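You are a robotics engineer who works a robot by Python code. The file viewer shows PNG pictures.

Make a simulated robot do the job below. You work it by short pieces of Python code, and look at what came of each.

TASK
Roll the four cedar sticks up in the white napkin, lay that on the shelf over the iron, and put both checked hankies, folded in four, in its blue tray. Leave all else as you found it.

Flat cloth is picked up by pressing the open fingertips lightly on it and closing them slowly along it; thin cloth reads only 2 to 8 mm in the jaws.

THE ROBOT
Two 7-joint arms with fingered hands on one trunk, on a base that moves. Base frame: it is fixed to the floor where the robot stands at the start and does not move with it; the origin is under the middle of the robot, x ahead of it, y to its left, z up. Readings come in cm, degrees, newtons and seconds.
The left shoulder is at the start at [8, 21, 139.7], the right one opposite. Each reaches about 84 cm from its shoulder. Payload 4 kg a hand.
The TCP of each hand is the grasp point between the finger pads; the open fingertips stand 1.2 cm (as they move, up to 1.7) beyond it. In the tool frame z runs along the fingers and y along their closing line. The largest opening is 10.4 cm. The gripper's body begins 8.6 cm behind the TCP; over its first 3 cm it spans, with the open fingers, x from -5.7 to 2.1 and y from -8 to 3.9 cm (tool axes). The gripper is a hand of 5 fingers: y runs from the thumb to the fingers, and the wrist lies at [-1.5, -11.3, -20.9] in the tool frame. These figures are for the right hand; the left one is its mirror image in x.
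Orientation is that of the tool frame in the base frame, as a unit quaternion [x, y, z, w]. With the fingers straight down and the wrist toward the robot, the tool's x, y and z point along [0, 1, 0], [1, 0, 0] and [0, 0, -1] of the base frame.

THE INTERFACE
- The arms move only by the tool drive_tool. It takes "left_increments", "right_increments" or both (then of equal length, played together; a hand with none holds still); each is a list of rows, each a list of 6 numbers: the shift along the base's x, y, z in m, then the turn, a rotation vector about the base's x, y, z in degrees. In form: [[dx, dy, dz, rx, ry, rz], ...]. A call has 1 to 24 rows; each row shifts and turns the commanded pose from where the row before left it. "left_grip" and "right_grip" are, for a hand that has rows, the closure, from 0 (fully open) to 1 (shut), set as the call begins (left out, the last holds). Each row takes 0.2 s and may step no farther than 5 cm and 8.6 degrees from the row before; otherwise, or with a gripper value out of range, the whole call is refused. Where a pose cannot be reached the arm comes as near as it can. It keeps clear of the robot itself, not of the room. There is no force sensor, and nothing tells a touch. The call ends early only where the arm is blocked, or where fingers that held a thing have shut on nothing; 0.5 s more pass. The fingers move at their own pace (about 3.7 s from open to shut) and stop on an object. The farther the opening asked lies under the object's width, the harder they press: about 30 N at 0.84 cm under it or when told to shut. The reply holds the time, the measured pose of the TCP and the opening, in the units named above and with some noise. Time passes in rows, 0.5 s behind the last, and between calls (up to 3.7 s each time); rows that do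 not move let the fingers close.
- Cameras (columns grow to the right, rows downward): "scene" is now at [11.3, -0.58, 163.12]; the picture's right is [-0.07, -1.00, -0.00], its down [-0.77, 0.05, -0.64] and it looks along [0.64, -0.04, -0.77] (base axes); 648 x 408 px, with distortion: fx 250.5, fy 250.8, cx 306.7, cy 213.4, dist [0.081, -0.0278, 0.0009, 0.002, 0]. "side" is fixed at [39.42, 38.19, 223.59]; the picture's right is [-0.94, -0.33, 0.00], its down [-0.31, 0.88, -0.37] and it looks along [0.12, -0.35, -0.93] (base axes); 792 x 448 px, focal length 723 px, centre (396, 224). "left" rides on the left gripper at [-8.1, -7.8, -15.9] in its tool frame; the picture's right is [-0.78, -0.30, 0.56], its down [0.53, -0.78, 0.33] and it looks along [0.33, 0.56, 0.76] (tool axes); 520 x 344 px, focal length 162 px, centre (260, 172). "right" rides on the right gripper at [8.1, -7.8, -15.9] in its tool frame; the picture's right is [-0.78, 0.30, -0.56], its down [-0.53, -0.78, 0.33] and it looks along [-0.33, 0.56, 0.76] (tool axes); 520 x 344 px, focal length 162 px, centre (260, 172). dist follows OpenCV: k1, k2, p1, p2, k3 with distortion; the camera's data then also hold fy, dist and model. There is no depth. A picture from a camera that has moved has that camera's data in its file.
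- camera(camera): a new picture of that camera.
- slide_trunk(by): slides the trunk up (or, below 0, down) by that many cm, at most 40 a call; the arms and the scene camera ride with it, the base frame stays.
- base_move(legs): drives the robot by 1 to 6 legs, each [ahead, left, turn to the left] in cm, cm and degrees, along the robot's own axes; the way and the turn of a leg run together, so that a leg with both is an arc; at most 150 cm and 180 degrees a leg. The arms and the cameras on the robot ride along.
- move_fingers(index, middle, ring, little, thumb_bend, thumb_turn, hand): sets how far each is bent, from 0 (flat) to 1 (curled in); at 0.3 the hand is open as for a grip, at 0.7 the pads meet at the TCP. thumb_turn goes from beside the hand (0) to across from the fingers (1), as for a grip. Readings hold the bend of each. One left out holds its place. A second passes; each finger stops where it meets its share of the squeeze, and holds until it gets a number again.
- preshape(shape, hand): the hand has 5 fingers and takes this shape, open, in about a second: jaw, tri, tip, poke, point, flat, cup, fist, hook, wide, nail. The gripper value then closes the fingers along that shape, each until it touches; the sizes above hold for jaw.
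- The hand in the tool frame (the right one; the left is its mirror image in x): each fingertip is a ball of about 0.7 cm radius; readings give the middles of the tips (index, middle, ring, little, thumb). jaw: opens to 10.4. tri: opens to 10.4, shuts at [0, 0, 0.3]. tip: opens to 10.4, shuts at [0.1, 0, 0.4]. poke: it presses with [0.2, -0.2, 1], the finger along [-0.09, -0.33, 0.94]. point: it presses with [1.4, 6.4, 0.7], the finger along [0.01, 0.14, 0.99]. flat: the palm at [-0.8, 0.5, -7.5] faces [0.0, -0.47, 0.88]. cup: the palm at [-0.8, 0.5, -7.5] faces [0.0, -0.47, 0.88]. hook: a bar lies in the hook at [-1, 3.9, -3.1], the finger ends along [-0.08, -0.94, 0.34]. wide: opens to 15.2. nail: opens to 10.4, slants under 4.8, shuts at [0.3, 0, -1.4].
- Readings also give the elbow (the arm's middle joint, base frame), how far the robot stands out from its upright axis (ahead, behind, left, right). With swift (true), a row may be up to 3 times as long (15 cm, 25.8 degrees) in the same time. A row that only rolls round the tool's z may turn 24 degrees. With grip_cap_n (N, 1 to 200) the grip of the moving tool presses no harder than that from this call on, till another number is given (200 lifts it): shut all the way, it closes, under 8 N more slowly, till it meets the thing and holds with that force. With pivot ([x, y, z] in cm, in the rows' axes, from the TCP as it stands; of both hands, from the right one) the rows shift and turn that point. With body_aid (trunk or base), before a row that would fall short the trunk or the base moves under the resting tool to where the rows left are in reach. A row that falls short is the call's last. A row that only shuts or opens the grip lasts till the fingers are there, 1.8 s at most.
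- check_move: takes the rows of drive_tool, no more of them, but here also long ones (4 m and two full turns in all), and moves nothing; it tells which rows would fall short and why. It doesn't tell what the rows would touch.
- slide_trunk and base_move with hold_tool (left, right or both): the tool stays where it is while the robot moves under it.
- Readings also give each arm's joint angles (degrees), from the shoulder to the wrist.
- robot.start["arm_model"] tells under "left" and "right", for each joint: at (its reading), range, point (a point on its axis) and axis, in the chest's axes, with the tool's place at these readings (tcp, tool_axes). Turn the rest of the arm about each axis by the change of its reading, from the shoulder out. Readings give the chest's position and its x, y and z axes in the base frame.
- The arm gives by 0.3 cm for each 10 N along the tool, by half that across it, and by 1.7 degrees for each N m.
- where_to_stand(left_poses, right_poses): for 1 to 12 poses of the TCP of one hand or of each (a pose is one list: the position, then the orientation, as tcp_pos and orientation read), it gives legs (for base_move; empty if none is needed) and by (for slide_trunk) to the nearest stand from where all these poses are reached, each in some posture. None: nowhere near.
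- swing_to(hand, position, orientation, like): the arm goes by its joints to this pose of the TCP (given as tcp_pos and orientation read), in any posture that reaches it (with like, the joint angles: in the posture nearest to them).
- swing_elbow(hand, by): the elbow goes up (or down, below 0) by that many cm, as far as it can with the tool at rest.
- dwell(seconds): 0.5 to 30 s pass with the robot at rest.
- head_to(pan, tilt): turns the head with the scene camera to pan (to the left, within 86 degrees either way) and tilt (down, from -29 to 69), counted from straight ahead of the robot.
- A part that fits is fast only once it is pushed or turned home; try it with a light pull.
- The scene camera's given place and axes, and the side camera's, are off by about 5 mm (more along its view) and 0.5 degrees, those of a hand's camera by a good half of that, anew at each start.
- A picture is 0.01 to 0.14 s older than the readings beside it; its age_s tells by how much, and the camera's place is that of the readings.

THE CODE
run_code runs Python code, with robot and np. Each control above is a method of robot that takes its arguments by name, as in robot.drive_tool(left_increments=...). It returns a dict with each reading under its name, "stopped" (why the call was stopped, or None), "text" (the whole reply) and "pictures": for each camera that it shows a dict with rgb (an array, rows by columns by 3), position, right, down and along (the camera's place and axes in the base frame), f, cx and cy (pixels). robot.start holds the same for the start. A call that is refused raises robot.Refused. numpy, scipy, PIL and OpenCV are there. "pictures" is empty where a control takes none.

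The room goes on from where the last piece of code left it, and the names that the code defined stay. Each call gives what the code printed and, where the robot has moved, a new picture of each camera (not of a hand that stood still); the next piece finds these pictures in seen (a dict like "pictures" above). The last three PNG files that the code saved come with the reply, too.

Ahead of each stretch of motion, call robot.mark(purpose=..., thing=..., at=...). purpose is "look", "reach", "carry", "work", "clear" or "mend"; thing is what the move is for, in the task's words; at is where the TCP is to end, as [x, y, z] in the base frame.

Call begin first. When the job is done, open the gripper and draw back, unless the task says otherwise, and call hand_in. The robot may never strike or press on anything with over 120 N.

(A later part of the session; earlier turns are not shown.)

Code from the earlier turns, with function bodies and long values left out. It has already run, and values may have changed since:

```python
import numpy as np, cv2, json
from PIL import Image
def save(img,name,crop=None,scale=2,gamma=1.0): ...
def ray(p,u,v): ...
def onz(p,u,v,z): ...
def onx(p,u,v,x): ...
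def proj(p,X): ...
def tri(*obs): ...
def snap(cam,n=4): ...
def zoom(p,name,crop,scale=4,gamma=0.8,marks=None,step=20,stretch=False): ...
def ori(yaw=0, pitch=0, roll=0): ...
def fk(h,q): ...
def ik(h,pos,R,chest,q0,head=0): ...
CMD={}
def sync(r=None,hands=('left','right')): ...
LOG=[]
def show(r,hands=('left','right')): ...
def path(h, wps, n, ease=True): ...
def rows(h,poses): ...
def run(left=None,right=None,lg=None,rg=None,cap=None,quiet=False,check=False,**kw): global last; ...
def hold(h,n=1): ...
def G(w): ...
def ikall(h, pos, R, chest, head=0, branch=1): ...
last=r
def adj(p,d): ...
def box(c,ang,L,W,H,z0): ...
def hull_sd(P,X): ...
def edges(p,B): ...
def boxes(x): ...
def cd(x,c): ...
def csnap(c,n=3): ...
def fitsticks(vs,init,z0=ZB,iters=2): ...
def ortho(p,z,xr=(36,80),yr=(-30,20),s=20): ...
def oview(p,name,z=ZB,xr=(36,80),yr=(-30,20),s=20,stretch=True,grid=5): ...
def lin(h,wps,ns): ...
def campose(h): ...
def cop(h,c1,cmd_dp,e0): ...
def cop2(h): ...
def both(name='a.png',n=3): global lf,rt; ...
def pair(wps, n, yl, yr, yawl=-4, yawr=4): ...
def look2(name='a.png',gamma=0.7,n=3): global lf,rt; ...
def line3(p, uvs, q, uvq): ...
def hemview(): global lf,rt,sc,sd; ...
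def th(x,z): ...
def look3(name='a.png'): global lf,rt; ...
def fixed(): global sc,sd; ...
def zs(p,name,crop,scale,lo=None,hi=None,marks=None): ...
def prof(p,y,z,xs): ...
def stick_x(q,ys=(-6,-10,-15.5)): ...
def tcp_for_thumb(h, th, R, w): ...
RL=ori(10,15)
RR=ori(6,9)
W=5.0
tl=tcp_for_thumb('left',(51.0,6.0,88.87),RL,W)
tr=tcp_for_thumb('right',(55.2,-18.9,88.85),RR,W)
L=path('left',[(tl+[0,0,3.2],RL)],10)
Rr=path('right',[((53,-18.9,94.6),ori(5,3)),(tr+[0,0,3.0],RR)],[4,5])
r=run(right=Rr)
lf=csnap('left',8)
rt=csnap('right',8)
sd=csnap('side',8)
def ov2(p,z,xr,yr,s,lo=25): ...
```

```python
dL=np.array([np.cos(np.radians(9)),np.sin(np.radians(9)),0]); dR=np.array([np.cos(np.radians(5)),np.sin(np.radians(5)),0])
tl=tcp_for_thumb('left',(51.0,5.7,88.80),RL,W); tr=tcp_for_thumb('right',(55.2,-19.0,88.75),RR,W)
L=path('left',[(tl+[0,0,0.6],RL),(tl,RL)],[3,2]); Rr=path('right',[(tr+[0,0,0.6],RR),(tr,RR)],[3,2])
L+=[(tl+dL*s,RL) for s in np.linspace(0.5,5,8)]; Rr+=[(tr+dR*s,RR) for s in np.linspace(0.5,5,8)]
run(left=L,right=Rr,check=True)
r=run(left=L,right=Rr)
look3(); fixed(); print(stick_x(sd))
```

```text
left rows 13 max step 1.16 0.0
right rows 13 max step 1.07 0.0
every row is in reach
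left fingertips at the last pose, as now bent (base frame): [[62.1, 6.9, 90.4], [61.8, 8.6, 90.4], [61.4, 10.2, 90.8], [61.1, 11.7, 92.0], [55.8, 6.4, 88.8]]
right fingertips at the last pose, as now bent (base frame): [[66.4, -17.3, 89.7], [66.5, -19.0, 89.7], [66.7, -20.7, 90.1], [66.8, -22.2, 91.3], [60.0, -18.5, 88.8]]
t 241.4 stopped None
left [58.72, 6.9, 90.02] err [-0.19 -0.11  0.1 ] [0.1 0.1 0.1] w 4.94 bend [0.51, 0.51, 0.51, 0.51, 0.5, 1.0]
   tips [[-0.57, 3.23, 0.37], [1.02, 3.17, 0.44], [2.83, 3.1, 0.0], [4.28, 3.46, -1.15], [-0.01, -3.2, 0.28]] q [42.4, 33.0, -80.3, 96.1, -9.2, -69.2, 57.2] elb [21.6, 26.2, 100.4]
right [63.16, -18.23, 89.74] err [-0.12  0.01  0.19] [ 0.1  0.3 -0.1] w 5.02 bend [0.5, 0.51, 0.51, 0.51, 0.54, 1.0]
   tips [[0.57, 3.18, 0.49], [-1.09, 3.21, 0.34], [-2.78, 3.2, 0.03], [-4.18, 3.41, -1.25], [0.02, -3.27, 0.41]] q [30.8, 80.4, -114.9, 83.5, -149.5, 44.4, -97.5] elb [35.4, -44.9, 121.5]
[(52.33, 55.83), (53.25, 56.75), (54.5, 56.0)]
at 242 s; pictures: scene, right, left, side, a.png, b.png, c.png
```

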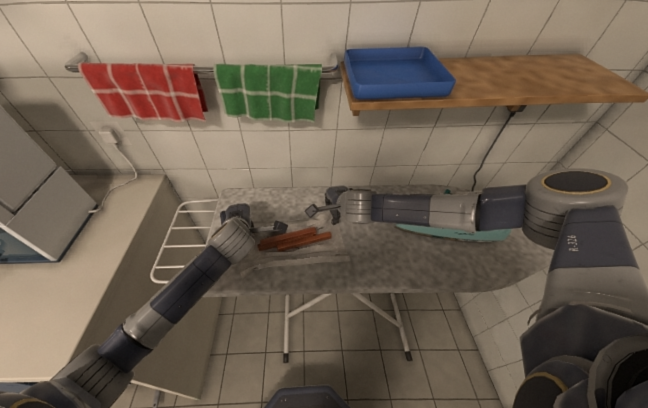

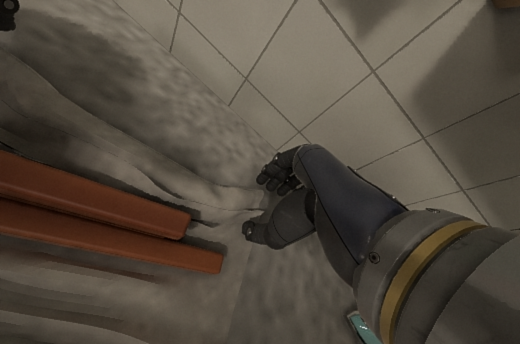

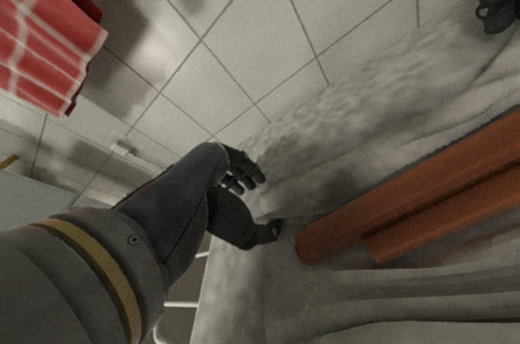

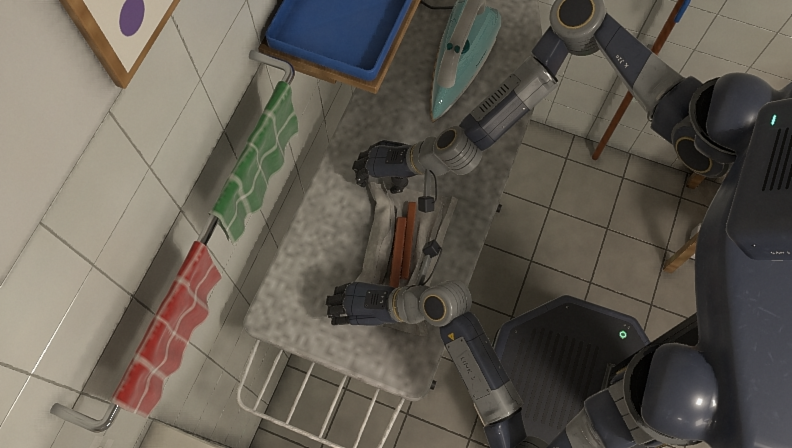

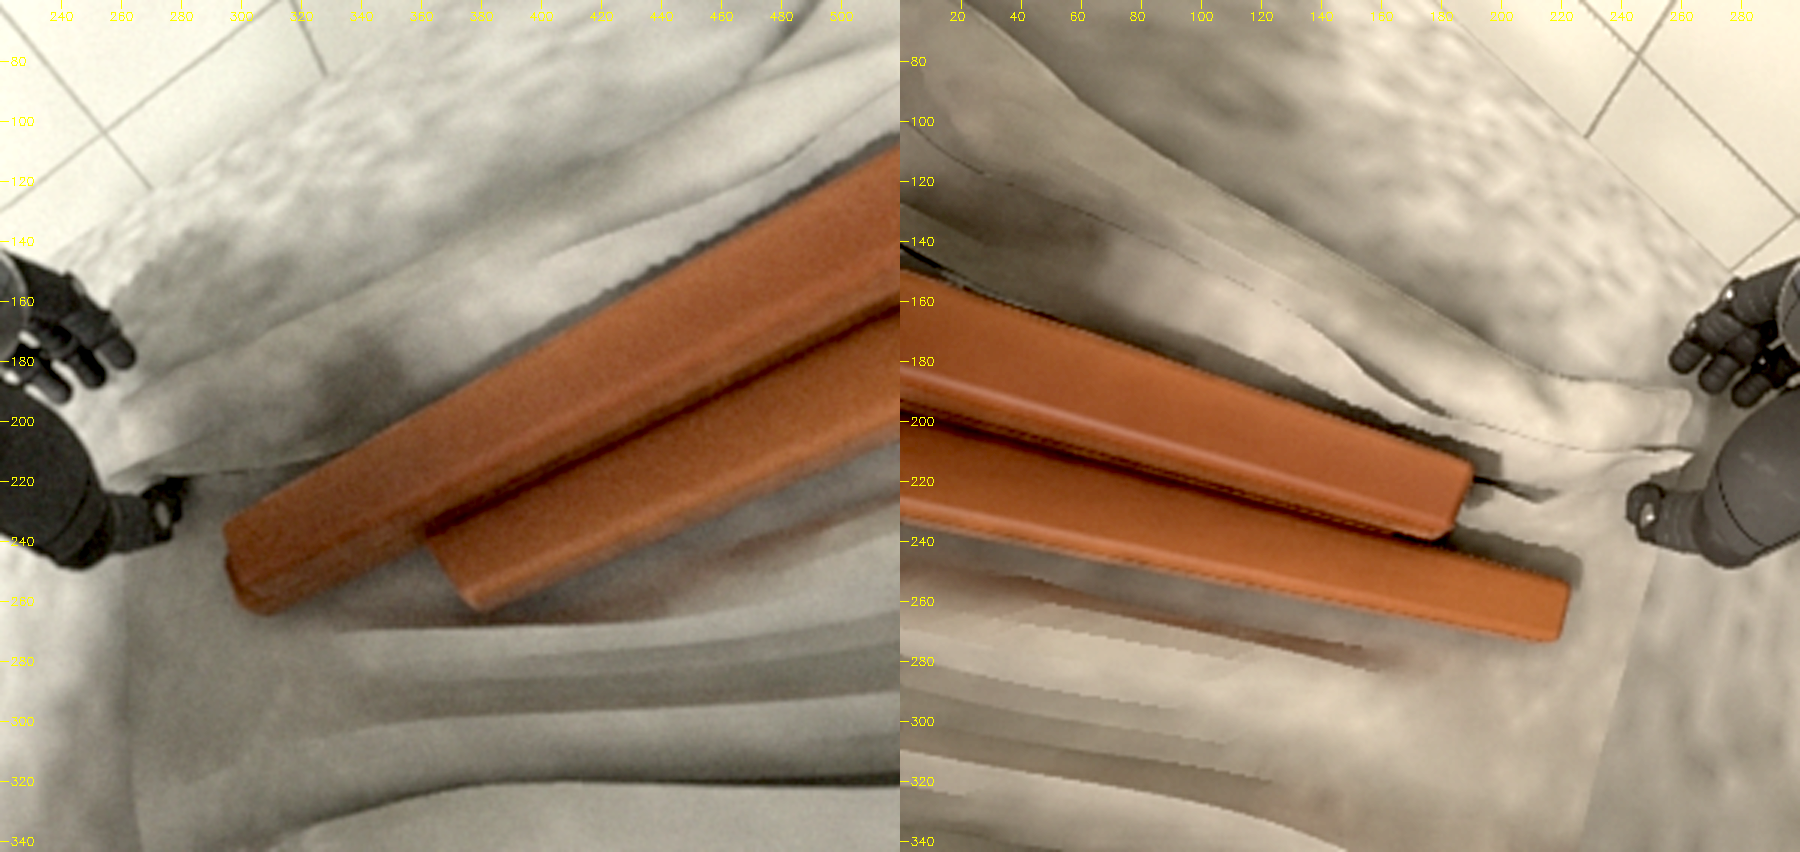

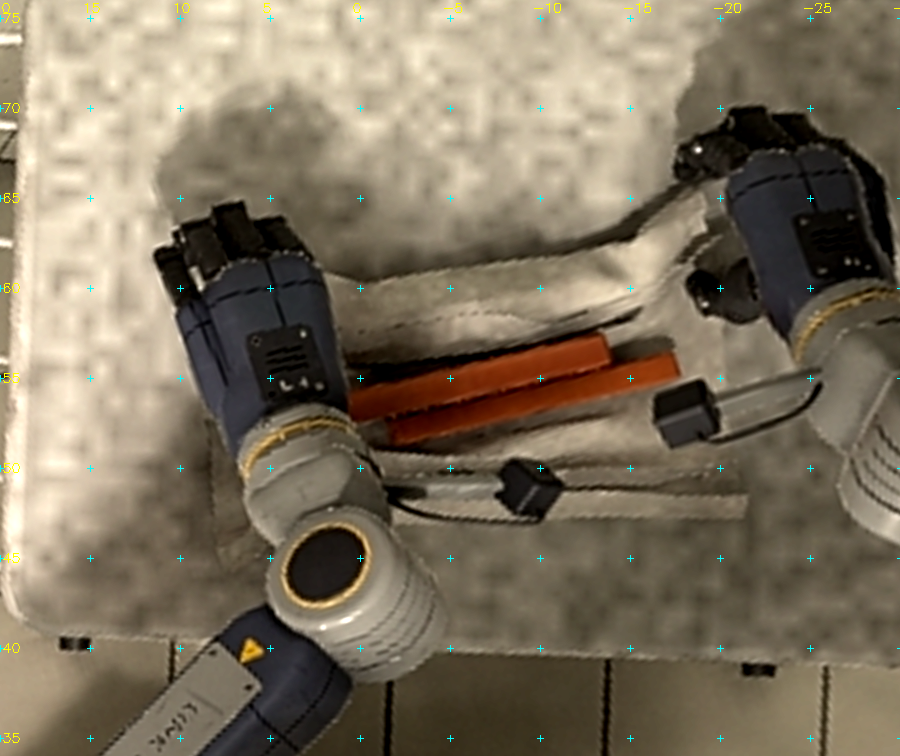

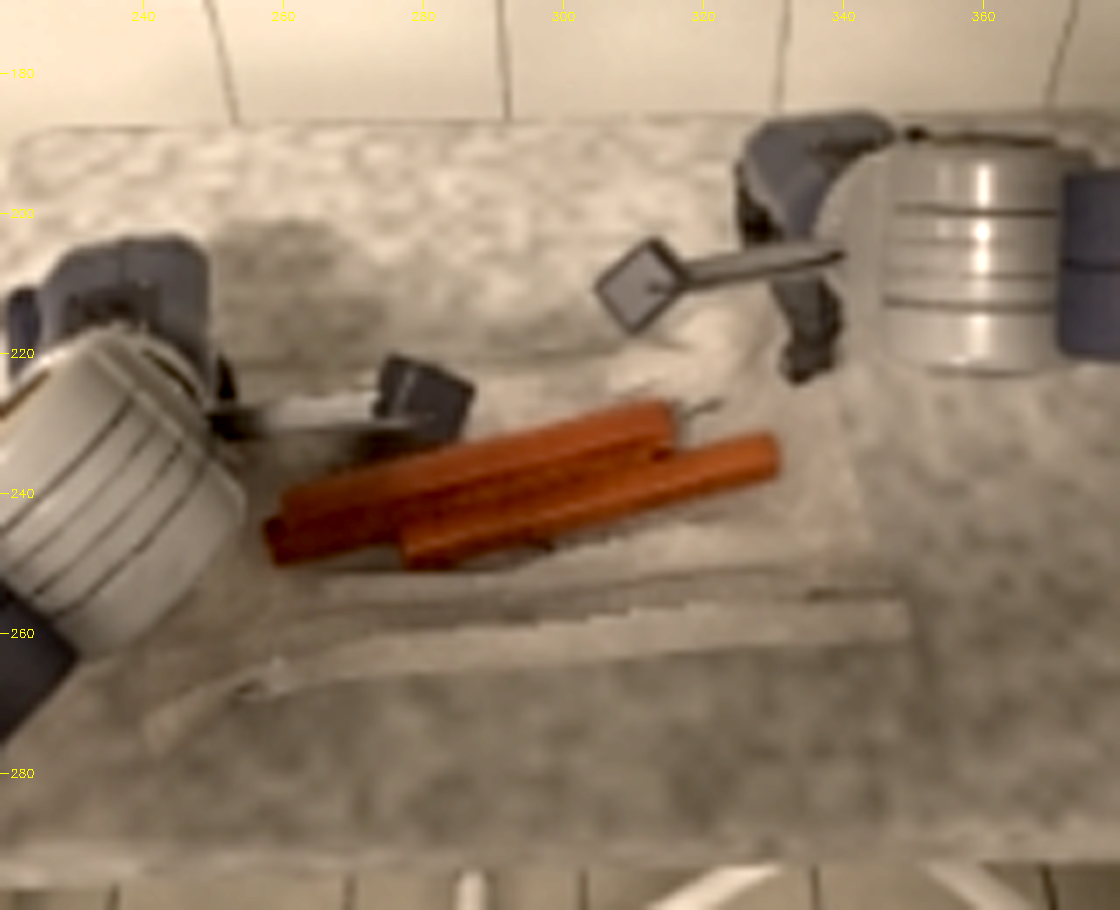

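```python
lf=csnap('left',8); rt=csnap('right',8); sd=csnap('side',6)
zoom(lf,'a.png',(225,150,345,260),10,stretch=True,gamma=.7,step=10)
zoom(rt,'b.png',(170,150,290,260),10,stretch=True,gamma=.7,step=10)
Image.fromarray(np.vstack([ov2(p,88.7,(50,68),(-23,11),34,lo=5) for p in (lf,rt)])).save('c.png')
```

```text
at 242 s; pictures: a.png, b.png, c.png
```

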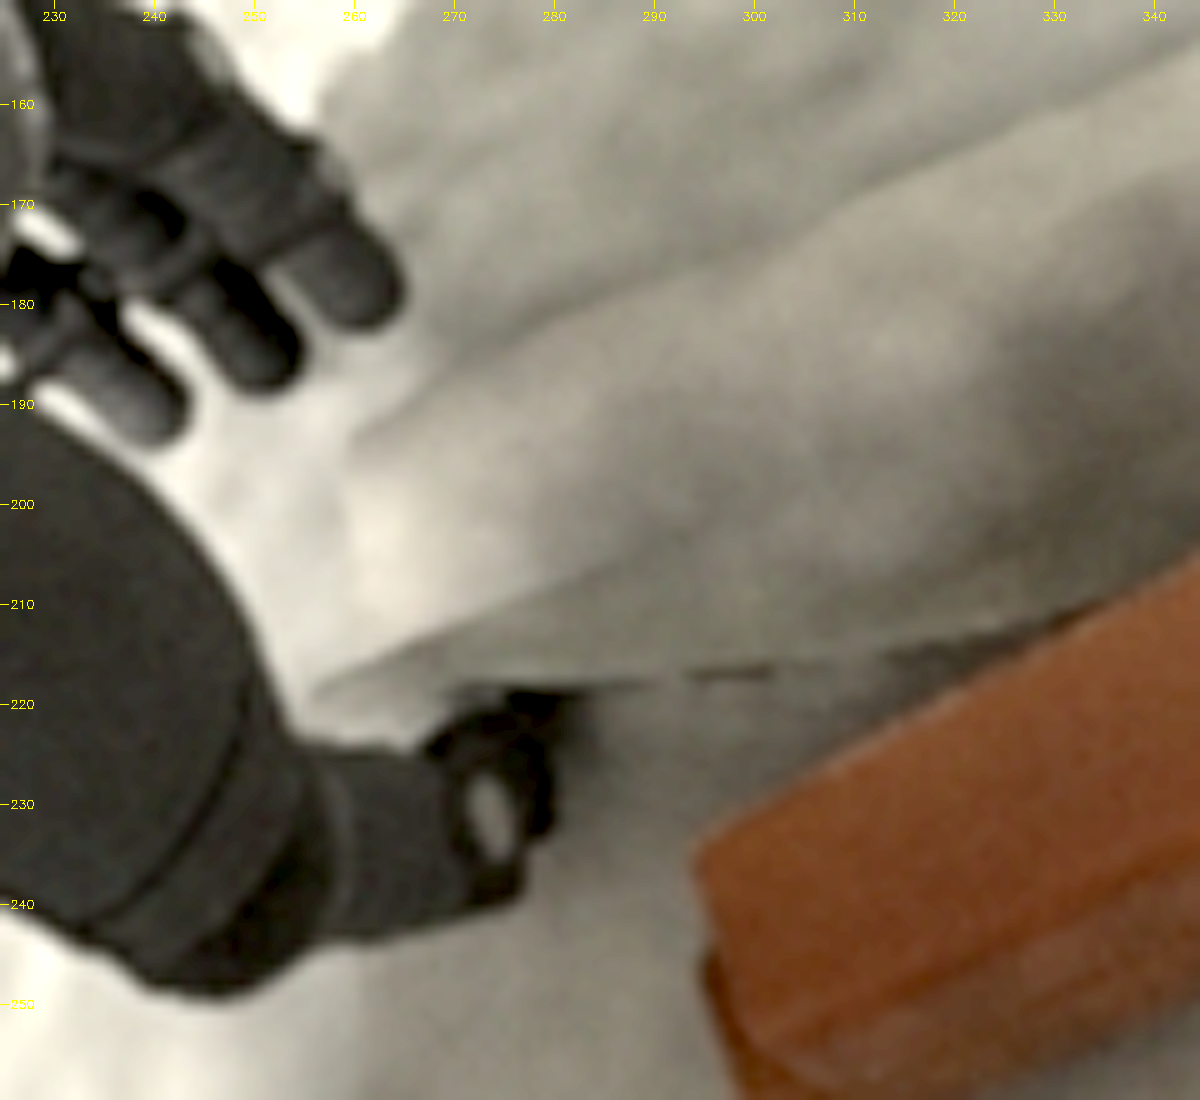

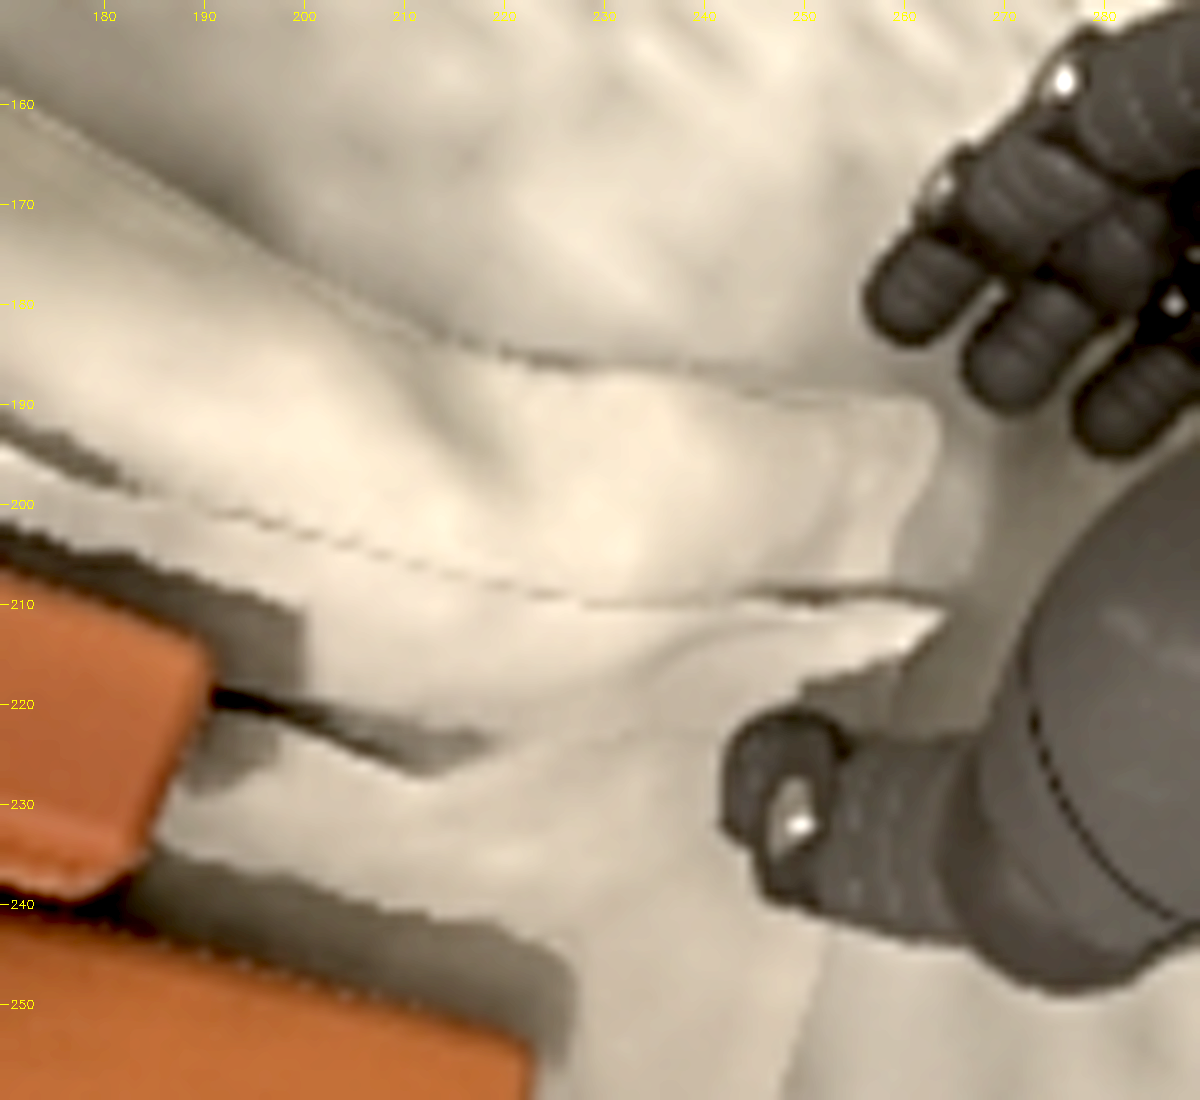

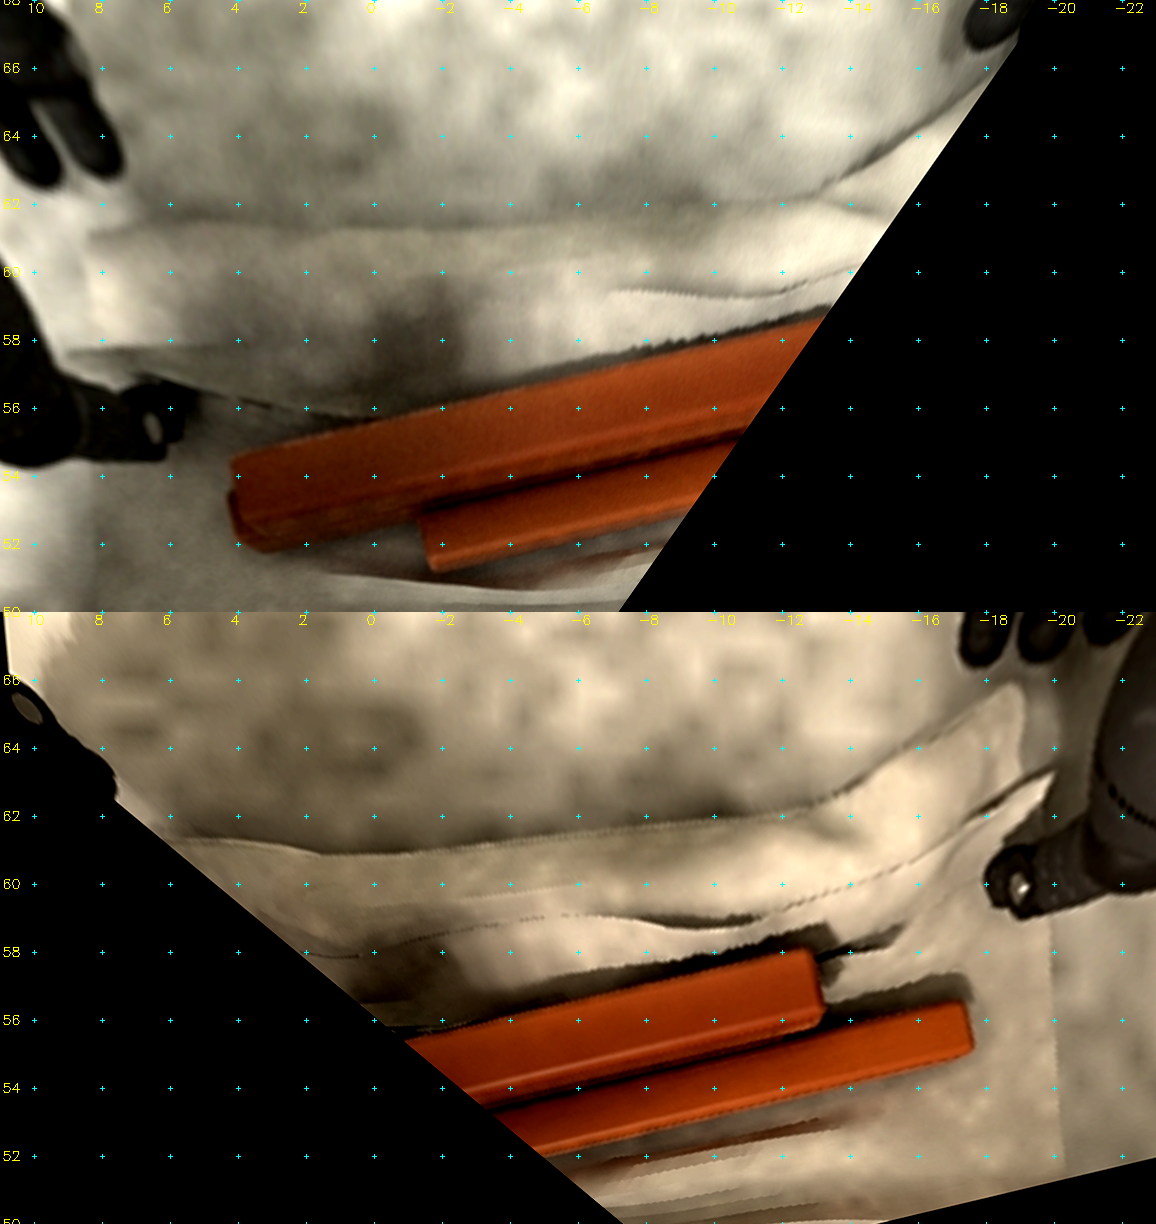

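```python
for z in (88.4,89,89.5,90,90.5):
    print(z,'R edge',[np.round(onz(rt,u,v,z)[:2],1) for u,v in ((264,210.5),(250,209.5),(235,210))],'Rfold',np.round(onz(rt,255,190,z)[:2],1),'Rapex',np.round(onz(rt,235,224,z)[:2],1),
      '| L edge',[np.round(onz(lf,u,v,z)[:2],1) for u,v in ((255,220),(270,213),(285,206))],'Lapex',np.round(onz(lf,278,218,z)[:2],1),'Lfold',np.round(onz(lf,272,186,z)[:2],1))
zoom(sd,'a.png',(345,165,415,235),14,stretch=True,step=10,marks=[onz(rt,264,210.5,z) for z in (88.5,89.5,90.5)]+[onz(rt,262,190,z) for z in (88.5,89.5,90.5)])
sc=csnap('scene',8)
zoom(sc,'b.png',(300,195,350,240),20,stretch=True,step=10,marks=[onz(rt,264,210.5,z) for z in (88.5,89.5,90.5)]+[onz(rt,262,190,z) for z in (88.5,89.5,90.5)])
zoom(rt,'c.png',(0,0,120,160),7,stretch=True,step=10,gamma=.7)
```

```text
88.4 R edge [array([ 63.6, -20.1]), array([ 62.5, -18.3]), array([ 61.3, -16.6])] Rfold [ 65.4 -17.9] Rapex [ 59.9 -17.3] | L edge [array([57.7,  9.4]), array([57.9,  7.1]), array([58.1,  4.9])] Lapex [56.9  6. ] Lfold [61.7  6.5]
89 R edge [array([ 63.1, -19.8]), array([ 62.1, -18. ]), array([ 60.9, -16.4])] Rfold [ 64.9 -17.6] Rapex [ 59.6 -17. ] | L edge [array([57.3,  8.9]), array([57.5,  6.7]), array([57.7,  4.6])] Lapex [56.6  5.6] Lfold [61.1  6.1]
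89.5 R edge [array([ 62.8, -19.5]), array([ 61.7, -17.8]), array([ 60.6, -16.2])] Rfold [ 64.5 -17.4] Rapex [ 59.3 -16.8] | L edge [array([57. ,  8.5]), array([57.2,  6.3]), array([57.4,  4.3])] Lapex [56.3  5.3] Lfold [60.7  5.8]
90 R edge [array([ 62.4, -19.3]), array([ 61.4, -17.6]), array([ 60.3, -16. ])] Rfold [ 64.1 -17.2] Rapex [ 59.1 -16.7] | L edge [array([56.7,  8.1]), array([56.9,  6. ]), array([57. ,  4.1])] Lapex [56.  5.] Lfold [60.3  5.5]
90.5 R edge [array([ 62., -19.]), array([ 61.1, -17.3]), array([ 60.1, -15.9])] Rfold [ 63.6 -17. ] Rapex [ 58.8 -16.5] | L edge [array([56.4,  7.7]), array([56.6,  5.6]), array([56.7,  3.8])] Lapex [55.7  4.7] Lfold [59.8  5.2]
at 242 s; pictures: a.png, b.png, c.png
```

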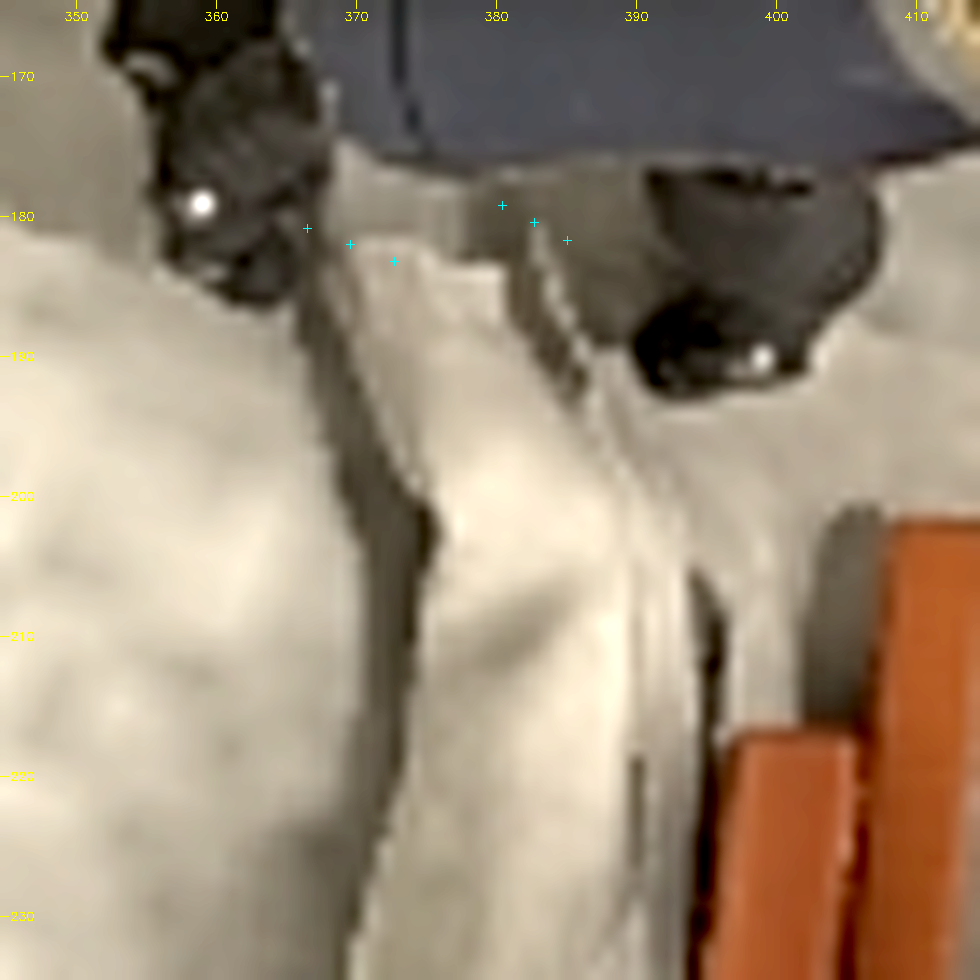

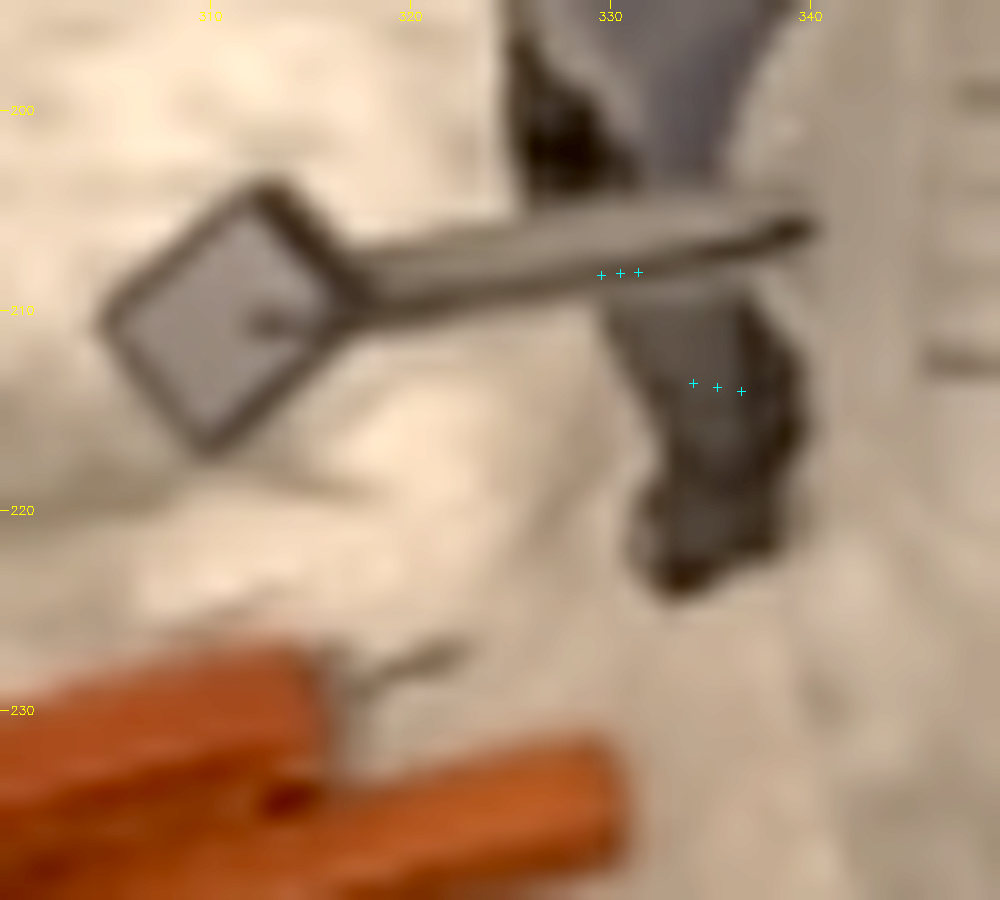

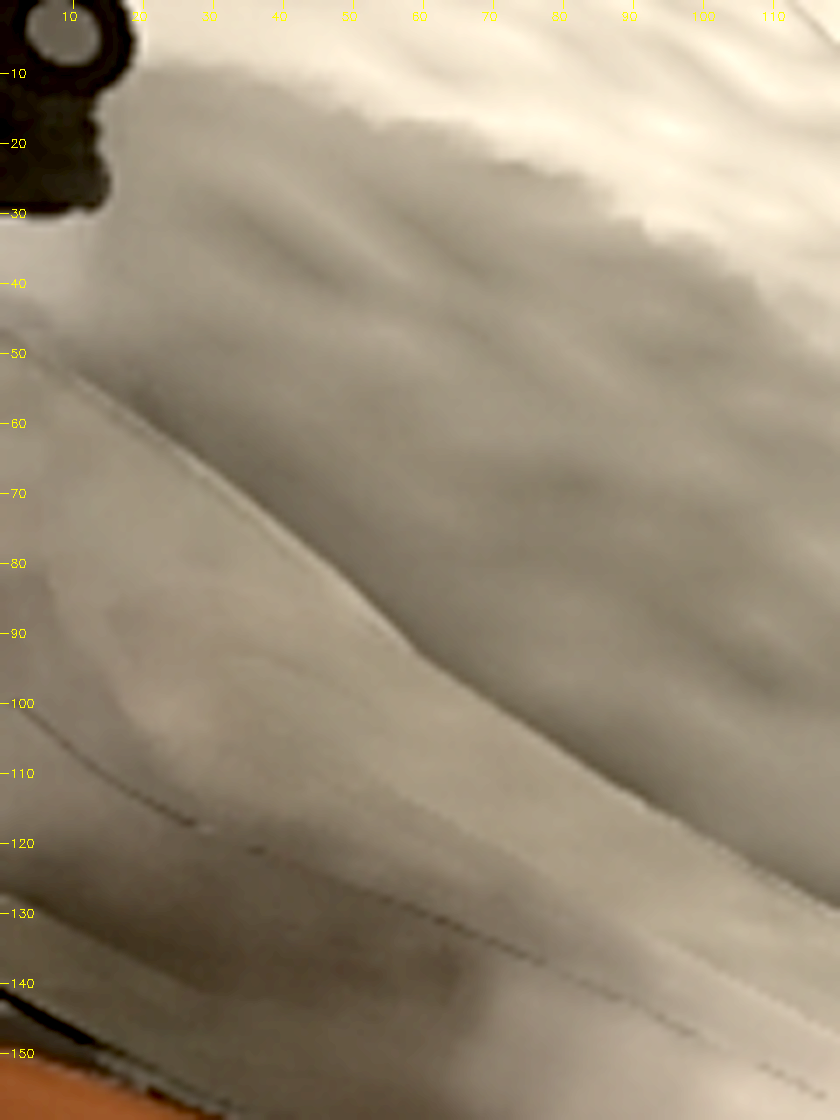

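```python
robot.mark(purpose='mend',thing='white napkin (pinch the raised far edge)',at=[61.3,-17.9,89.4])
def about_thumb(h,th,seq):   # seq of (yaw,pitch,opening,dz)
    return [(tcp_for_thumb(h,np.array(th)+[0,0,dz],ori(y,p),w),ori(y,p)) for y,p,w,dz in seq]
def thumb_now(h,w): return CMD[h][0]+CMD[h][1].apply([0,-(w/2+0.7),0.3])
thL=thumb_now('left',5.0); thR=thumb_now('right',5.0); print(thL,thR)
def seq(y0,p0,y1,pm,p1,w1,dz):
    s=[(y0,p0+(pm-p0)*(i+1)/3,5.0,dz*(i+1)/3) for i in range(3)]
    s+=[(y0+(y1-y0)*(i+1)/6,pm,5.0+(w1-5.0)*(i+1)/6,dz) for i in range(6)]
    s+=[(y1,pm+(p1-pm)*(i+1)/4,w1,dz) for i in range(4)]
    return s
Ls=about_thumb('left',thL,seq(10,15,2,24,4,1.5,0.2)); Rs=about_thumb('right',thR,seq(6,9,20,15,4,1.7,0.3))
run(left=Ls,right=Rs,check=True)
for h,ps,w in (('left',Ls,1.5),('right',Rs,1.7)):
    p,R=ps[-1]; sx=-1 if h=='left' else 1
    print(h,p.round(2),(p+R.apply([[0.6*sx,w/2+.7,.4],[-1.1*sx,w/2+.7,.4],[0,-w/2-.7,.3]])).round(2))
```

```text
[55.9384417   6.48217233 88.8       ] [ 60.18097349 -18.56422129  88.75      ]
left rows 13 max step 0.3 5.0
right rows 13 max step 0.3 2.75
every row is in reach
left fingertips at the last pose, as now bent (base frame): [[60.5, 6.0, 89.3], [60.5, 7.7, 89.3], [60.4, 9.4, 89.7], [60.5, 10.9, 90.9], [54.1, 6.4, 89.0]]
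right fingertips at the last pose, as now bent (base frame): [[64.4, -16.3, 89.4], [65.0, -17.9, 89.4], [65.5, -19.6, 89.8], [66.1, -20.9, 91.0], [58.7, -19.1, 89.0]]
left [57.36  6.53 89.4 ] [[58.86  5.98 89.1 ]
 [58.8   7.68 89.1 ]
 [55.94  6.48 89.  ]]
right [ 61.61 -18.04  89.46] [[ 62.89 -16.94  89.17]
 [ 63.47 -18.54  89.17]
 [ 60.18 -18.56  89.05]]
at 242 s; pictures: scene, side
```

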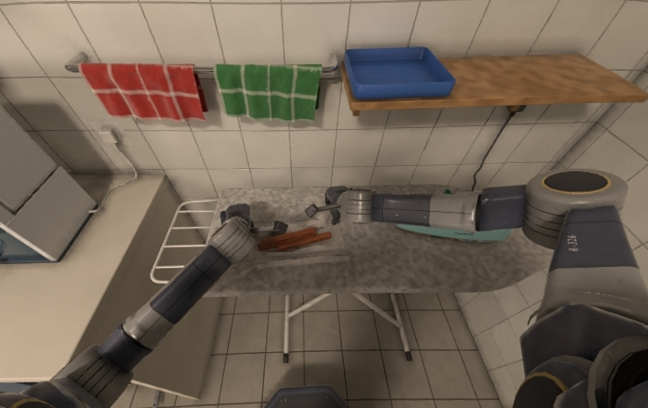

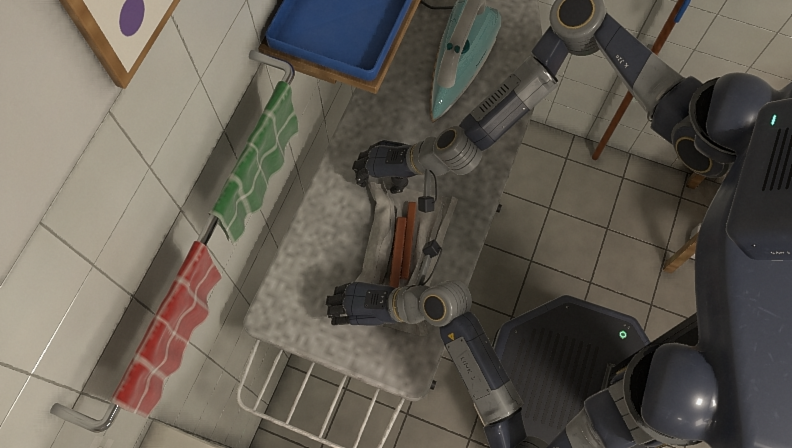

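```python
r=run(left=Ls[:3],right=Rs[:3],quiet=True)
r=run(left=Ls[3:],right=Rs[3:],lg=G(1.5),rg=G(1.7))
both(); look3('b.png')
```

```text
t 245.3 stopped stopped in row 10 (right hand): the held thing left the tool; the commanded pose is now the measured one
left [57.28, 6.49, 89.5] err [-0.08 -0.04  0.1 ] [ 0.3 -4.6 -0.2] w 1.4 bend [0.64, 0.64, 0.64, 0.64, 0.65, 1.0]
   tips [[-0.57, 1.54, 0.34], [1.13, 1.41, 0.32], [2.67, 1.49, -0.02], [4.33, 1.66, -1.18], [-0.02, -1.57, 0.3]] q [46.5, 38.1, -83.9, 97.7, 5.0, -68.0, 49.2] elb [22.2, 28.6, 102.0]
right [61.57, -17.95, 89.62] err [-0.04  0.09  0.16] [ 0.8 -2.5 -0. ] w 1.73 bend [0.65, 0.64, 0.63, 0.64, 0.63, 1.0]
   tips [[0.57, 1.46, 0.36], [-1.09, 1.51, 0.32], [-2.85, 1.6, 0.16], [-4.18, 1.75, -1.23], [0.03, -1.65, 0.31]] q [32.0, 87.6, -122.8, 84.9, -142.2, 28.7, -105.7] elb [35.4, -45.4, 125.5]
time: 245.3
left_tcp_pos: [57.28, 6.49, 89.5]
left_orientation: [0.694, 0.716, 0.055, 0.051]
left_gripper_width: 1.4
left_shape: jaw
left_bend: [0.64, 0.64, 0.64, 0.64, 0.65, 1.0]
left_fingertips: [[-0.57, 1.54, 0.34], [1.13, 1.41, 0.32], [2.67, 1.49, -0.02], [4.33, 1.66, -1.18], [-0.02, -1.57, 0.3]]
left_joint angles: [46.5, 38.1, -83.9, 97.7, 5.0, -68.0, 49.2]
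left_elbow: [22.2, 28.6, 102.0]
right_tcp_pos: [61.57, -17.95, 89.62]
right_orientation: [0.573, 0.818, 0.047, 0.034]
right_gripper_width: 1.73
right_shape: jaw
right_bend: [0.65, 0.64, 0.63, 0.64, 0.63, 1.0]
right_fingertips: [[0.57, 1.46, 0.36], [-1.09, 1.51, 0.32], [-2.85, 1.6, 0.16], [-4.18, 1.75, -1.23], [0.03, -1.65, 0.31]]
right_joint angles: [32.0, 87.6, -122.8, 84.9, -142.2, 28.7, -105.7]
right_elbow: [35.4, -45.4, 125.5]
left joints allow a turn about the tool's z of: [200.0, -90.0]
right joints allow a turn about the tool's z of: [150.0, -50.0]
trunk travel left (down, up): [-63.2, 20.8]
robot x, y, heading: [2.9, -7.04, -0.2]
stands out: [64.0, 27.0, 43.0, 46.0]
chest position: [3.33, -6.99, 125.7]
chest axes: [[1.0, -0.0032, -0.0032], [0.0032, 1.0, -0.0002], [0.0032, 0.0002, 1.0]]
head pan, tilt: [-3.8, 50.0]
stopped in row 10 (right hand): the held thing left the tool; the commanded pose is now the measured one
at 245 s; pictures: scene, right, left, side, a.png, b.png
```

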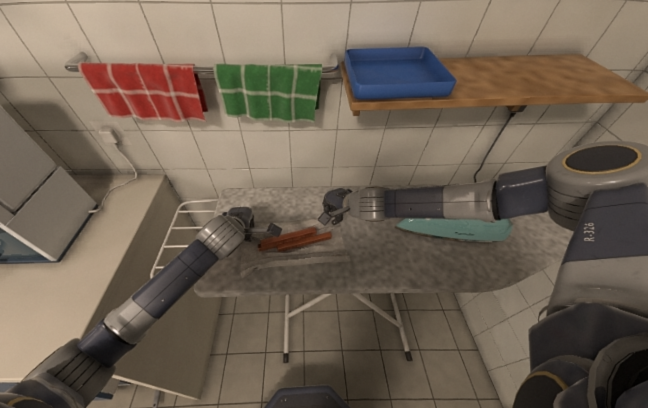

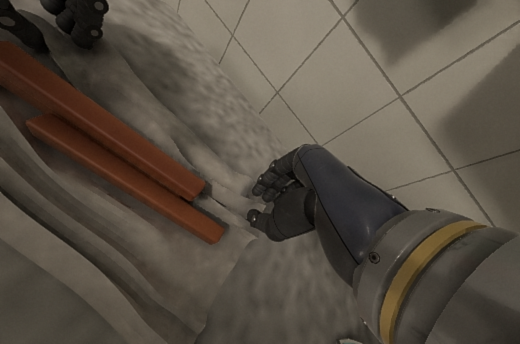

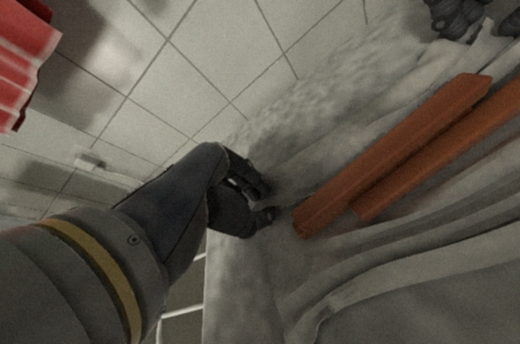

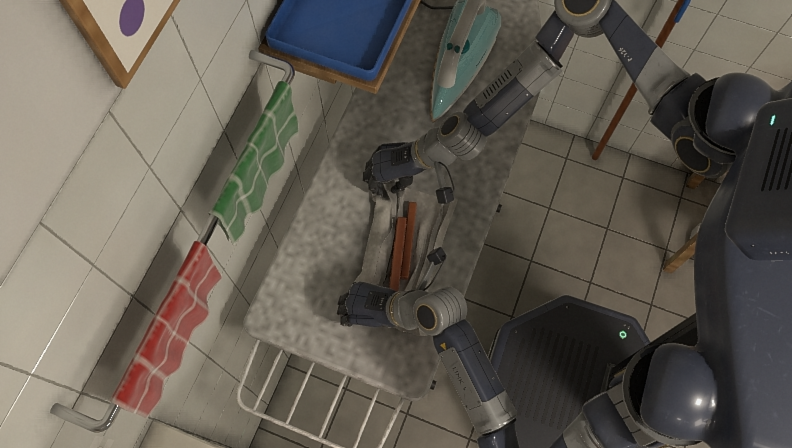

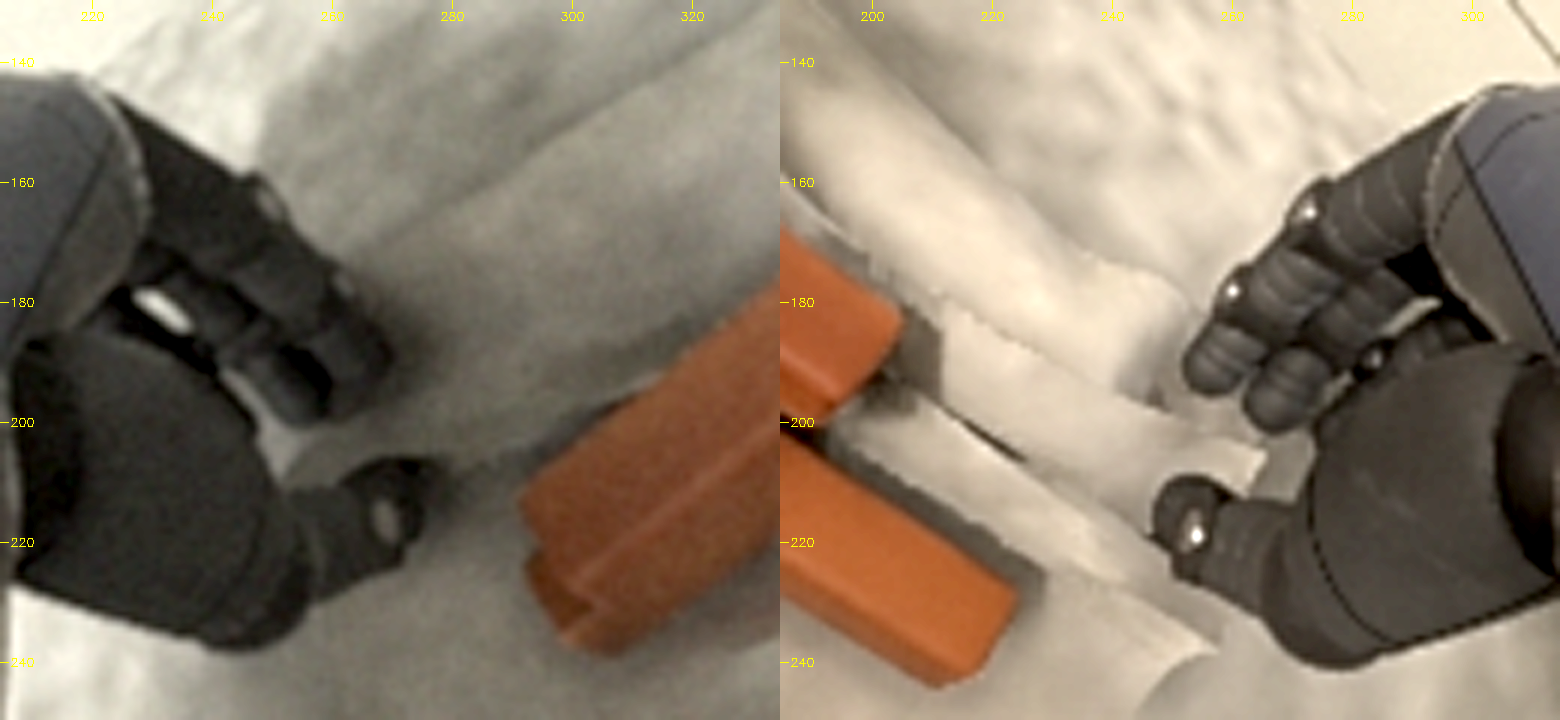

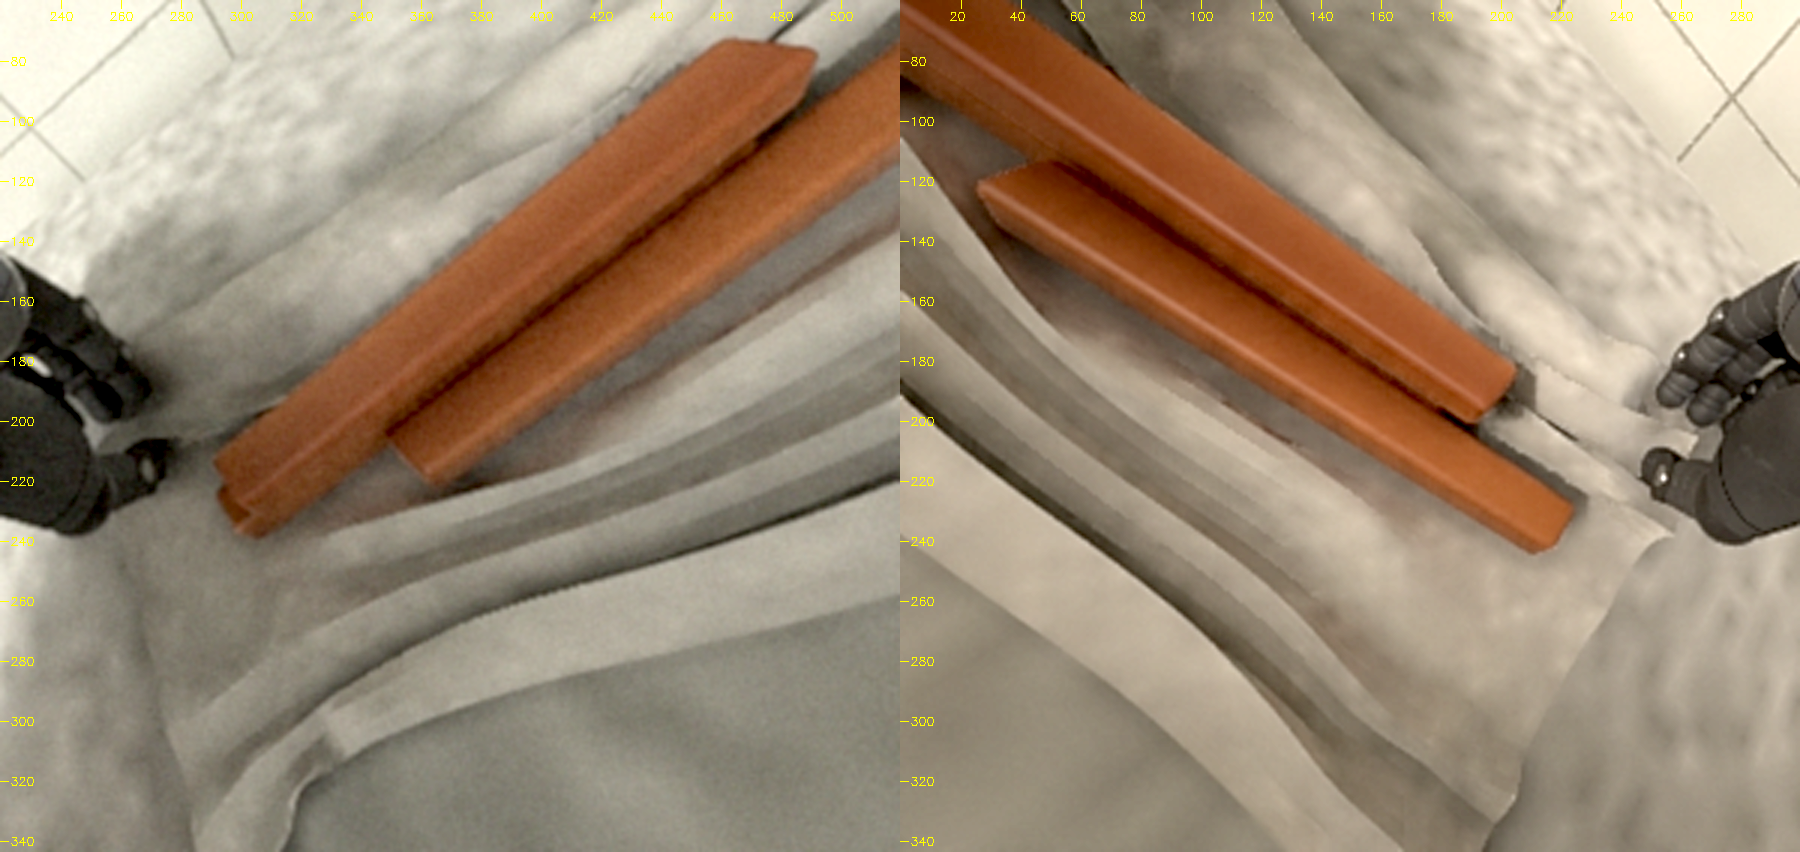

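```python
sync()
lf=csnap('left',8); rt=csnap('right',8); sd=csnap('side',6)
M=[onz(rt,265.5,205,z) for z in (88.5,89.0,89.5,90)]; print(np.round(M,1))
zoom(rt,'a.png',(205,160,295,250),12,stretch=True,gamma=1.2,step=10)
zoom(lf,'b.png',(410,0,520,90),11,stretch=True,gamma=.9,step=10,marks=M)
zoom(lf,'c.png',(230,160,320,250),12,stretch=True,gamma=.6,step=10)
for h in ('left','right'):
    p,R=CMD[h]; print(h,(p+R.apply(np.array(last[h+'_fingertips']))).round(2))
```

```text
[[ 63.  -19.4  88.5]
 [ 62.6 -19.2  89. ]
 [ 62.2 -19.1  89.5]
 [ 61.7 -18.9  90. ]]
left [[58.87  5.97 89.39]
 [58.69  7.67 89.4 ]
 [58.67  9.2  89.75]
 [58.61 10.86 90.93]
 [55.77  6.42 88.97]]
right [[ 62.78 -16.91  89.43]
 [ 63.39 -18.45  89.48]
 [ 64.05 -20.08  89.65]
 [ 64.5  -21.33  91.05]
 [ 60.05 -18.47  89.12]]
at 245 s; pictures: a.png, b.png, c.png
```

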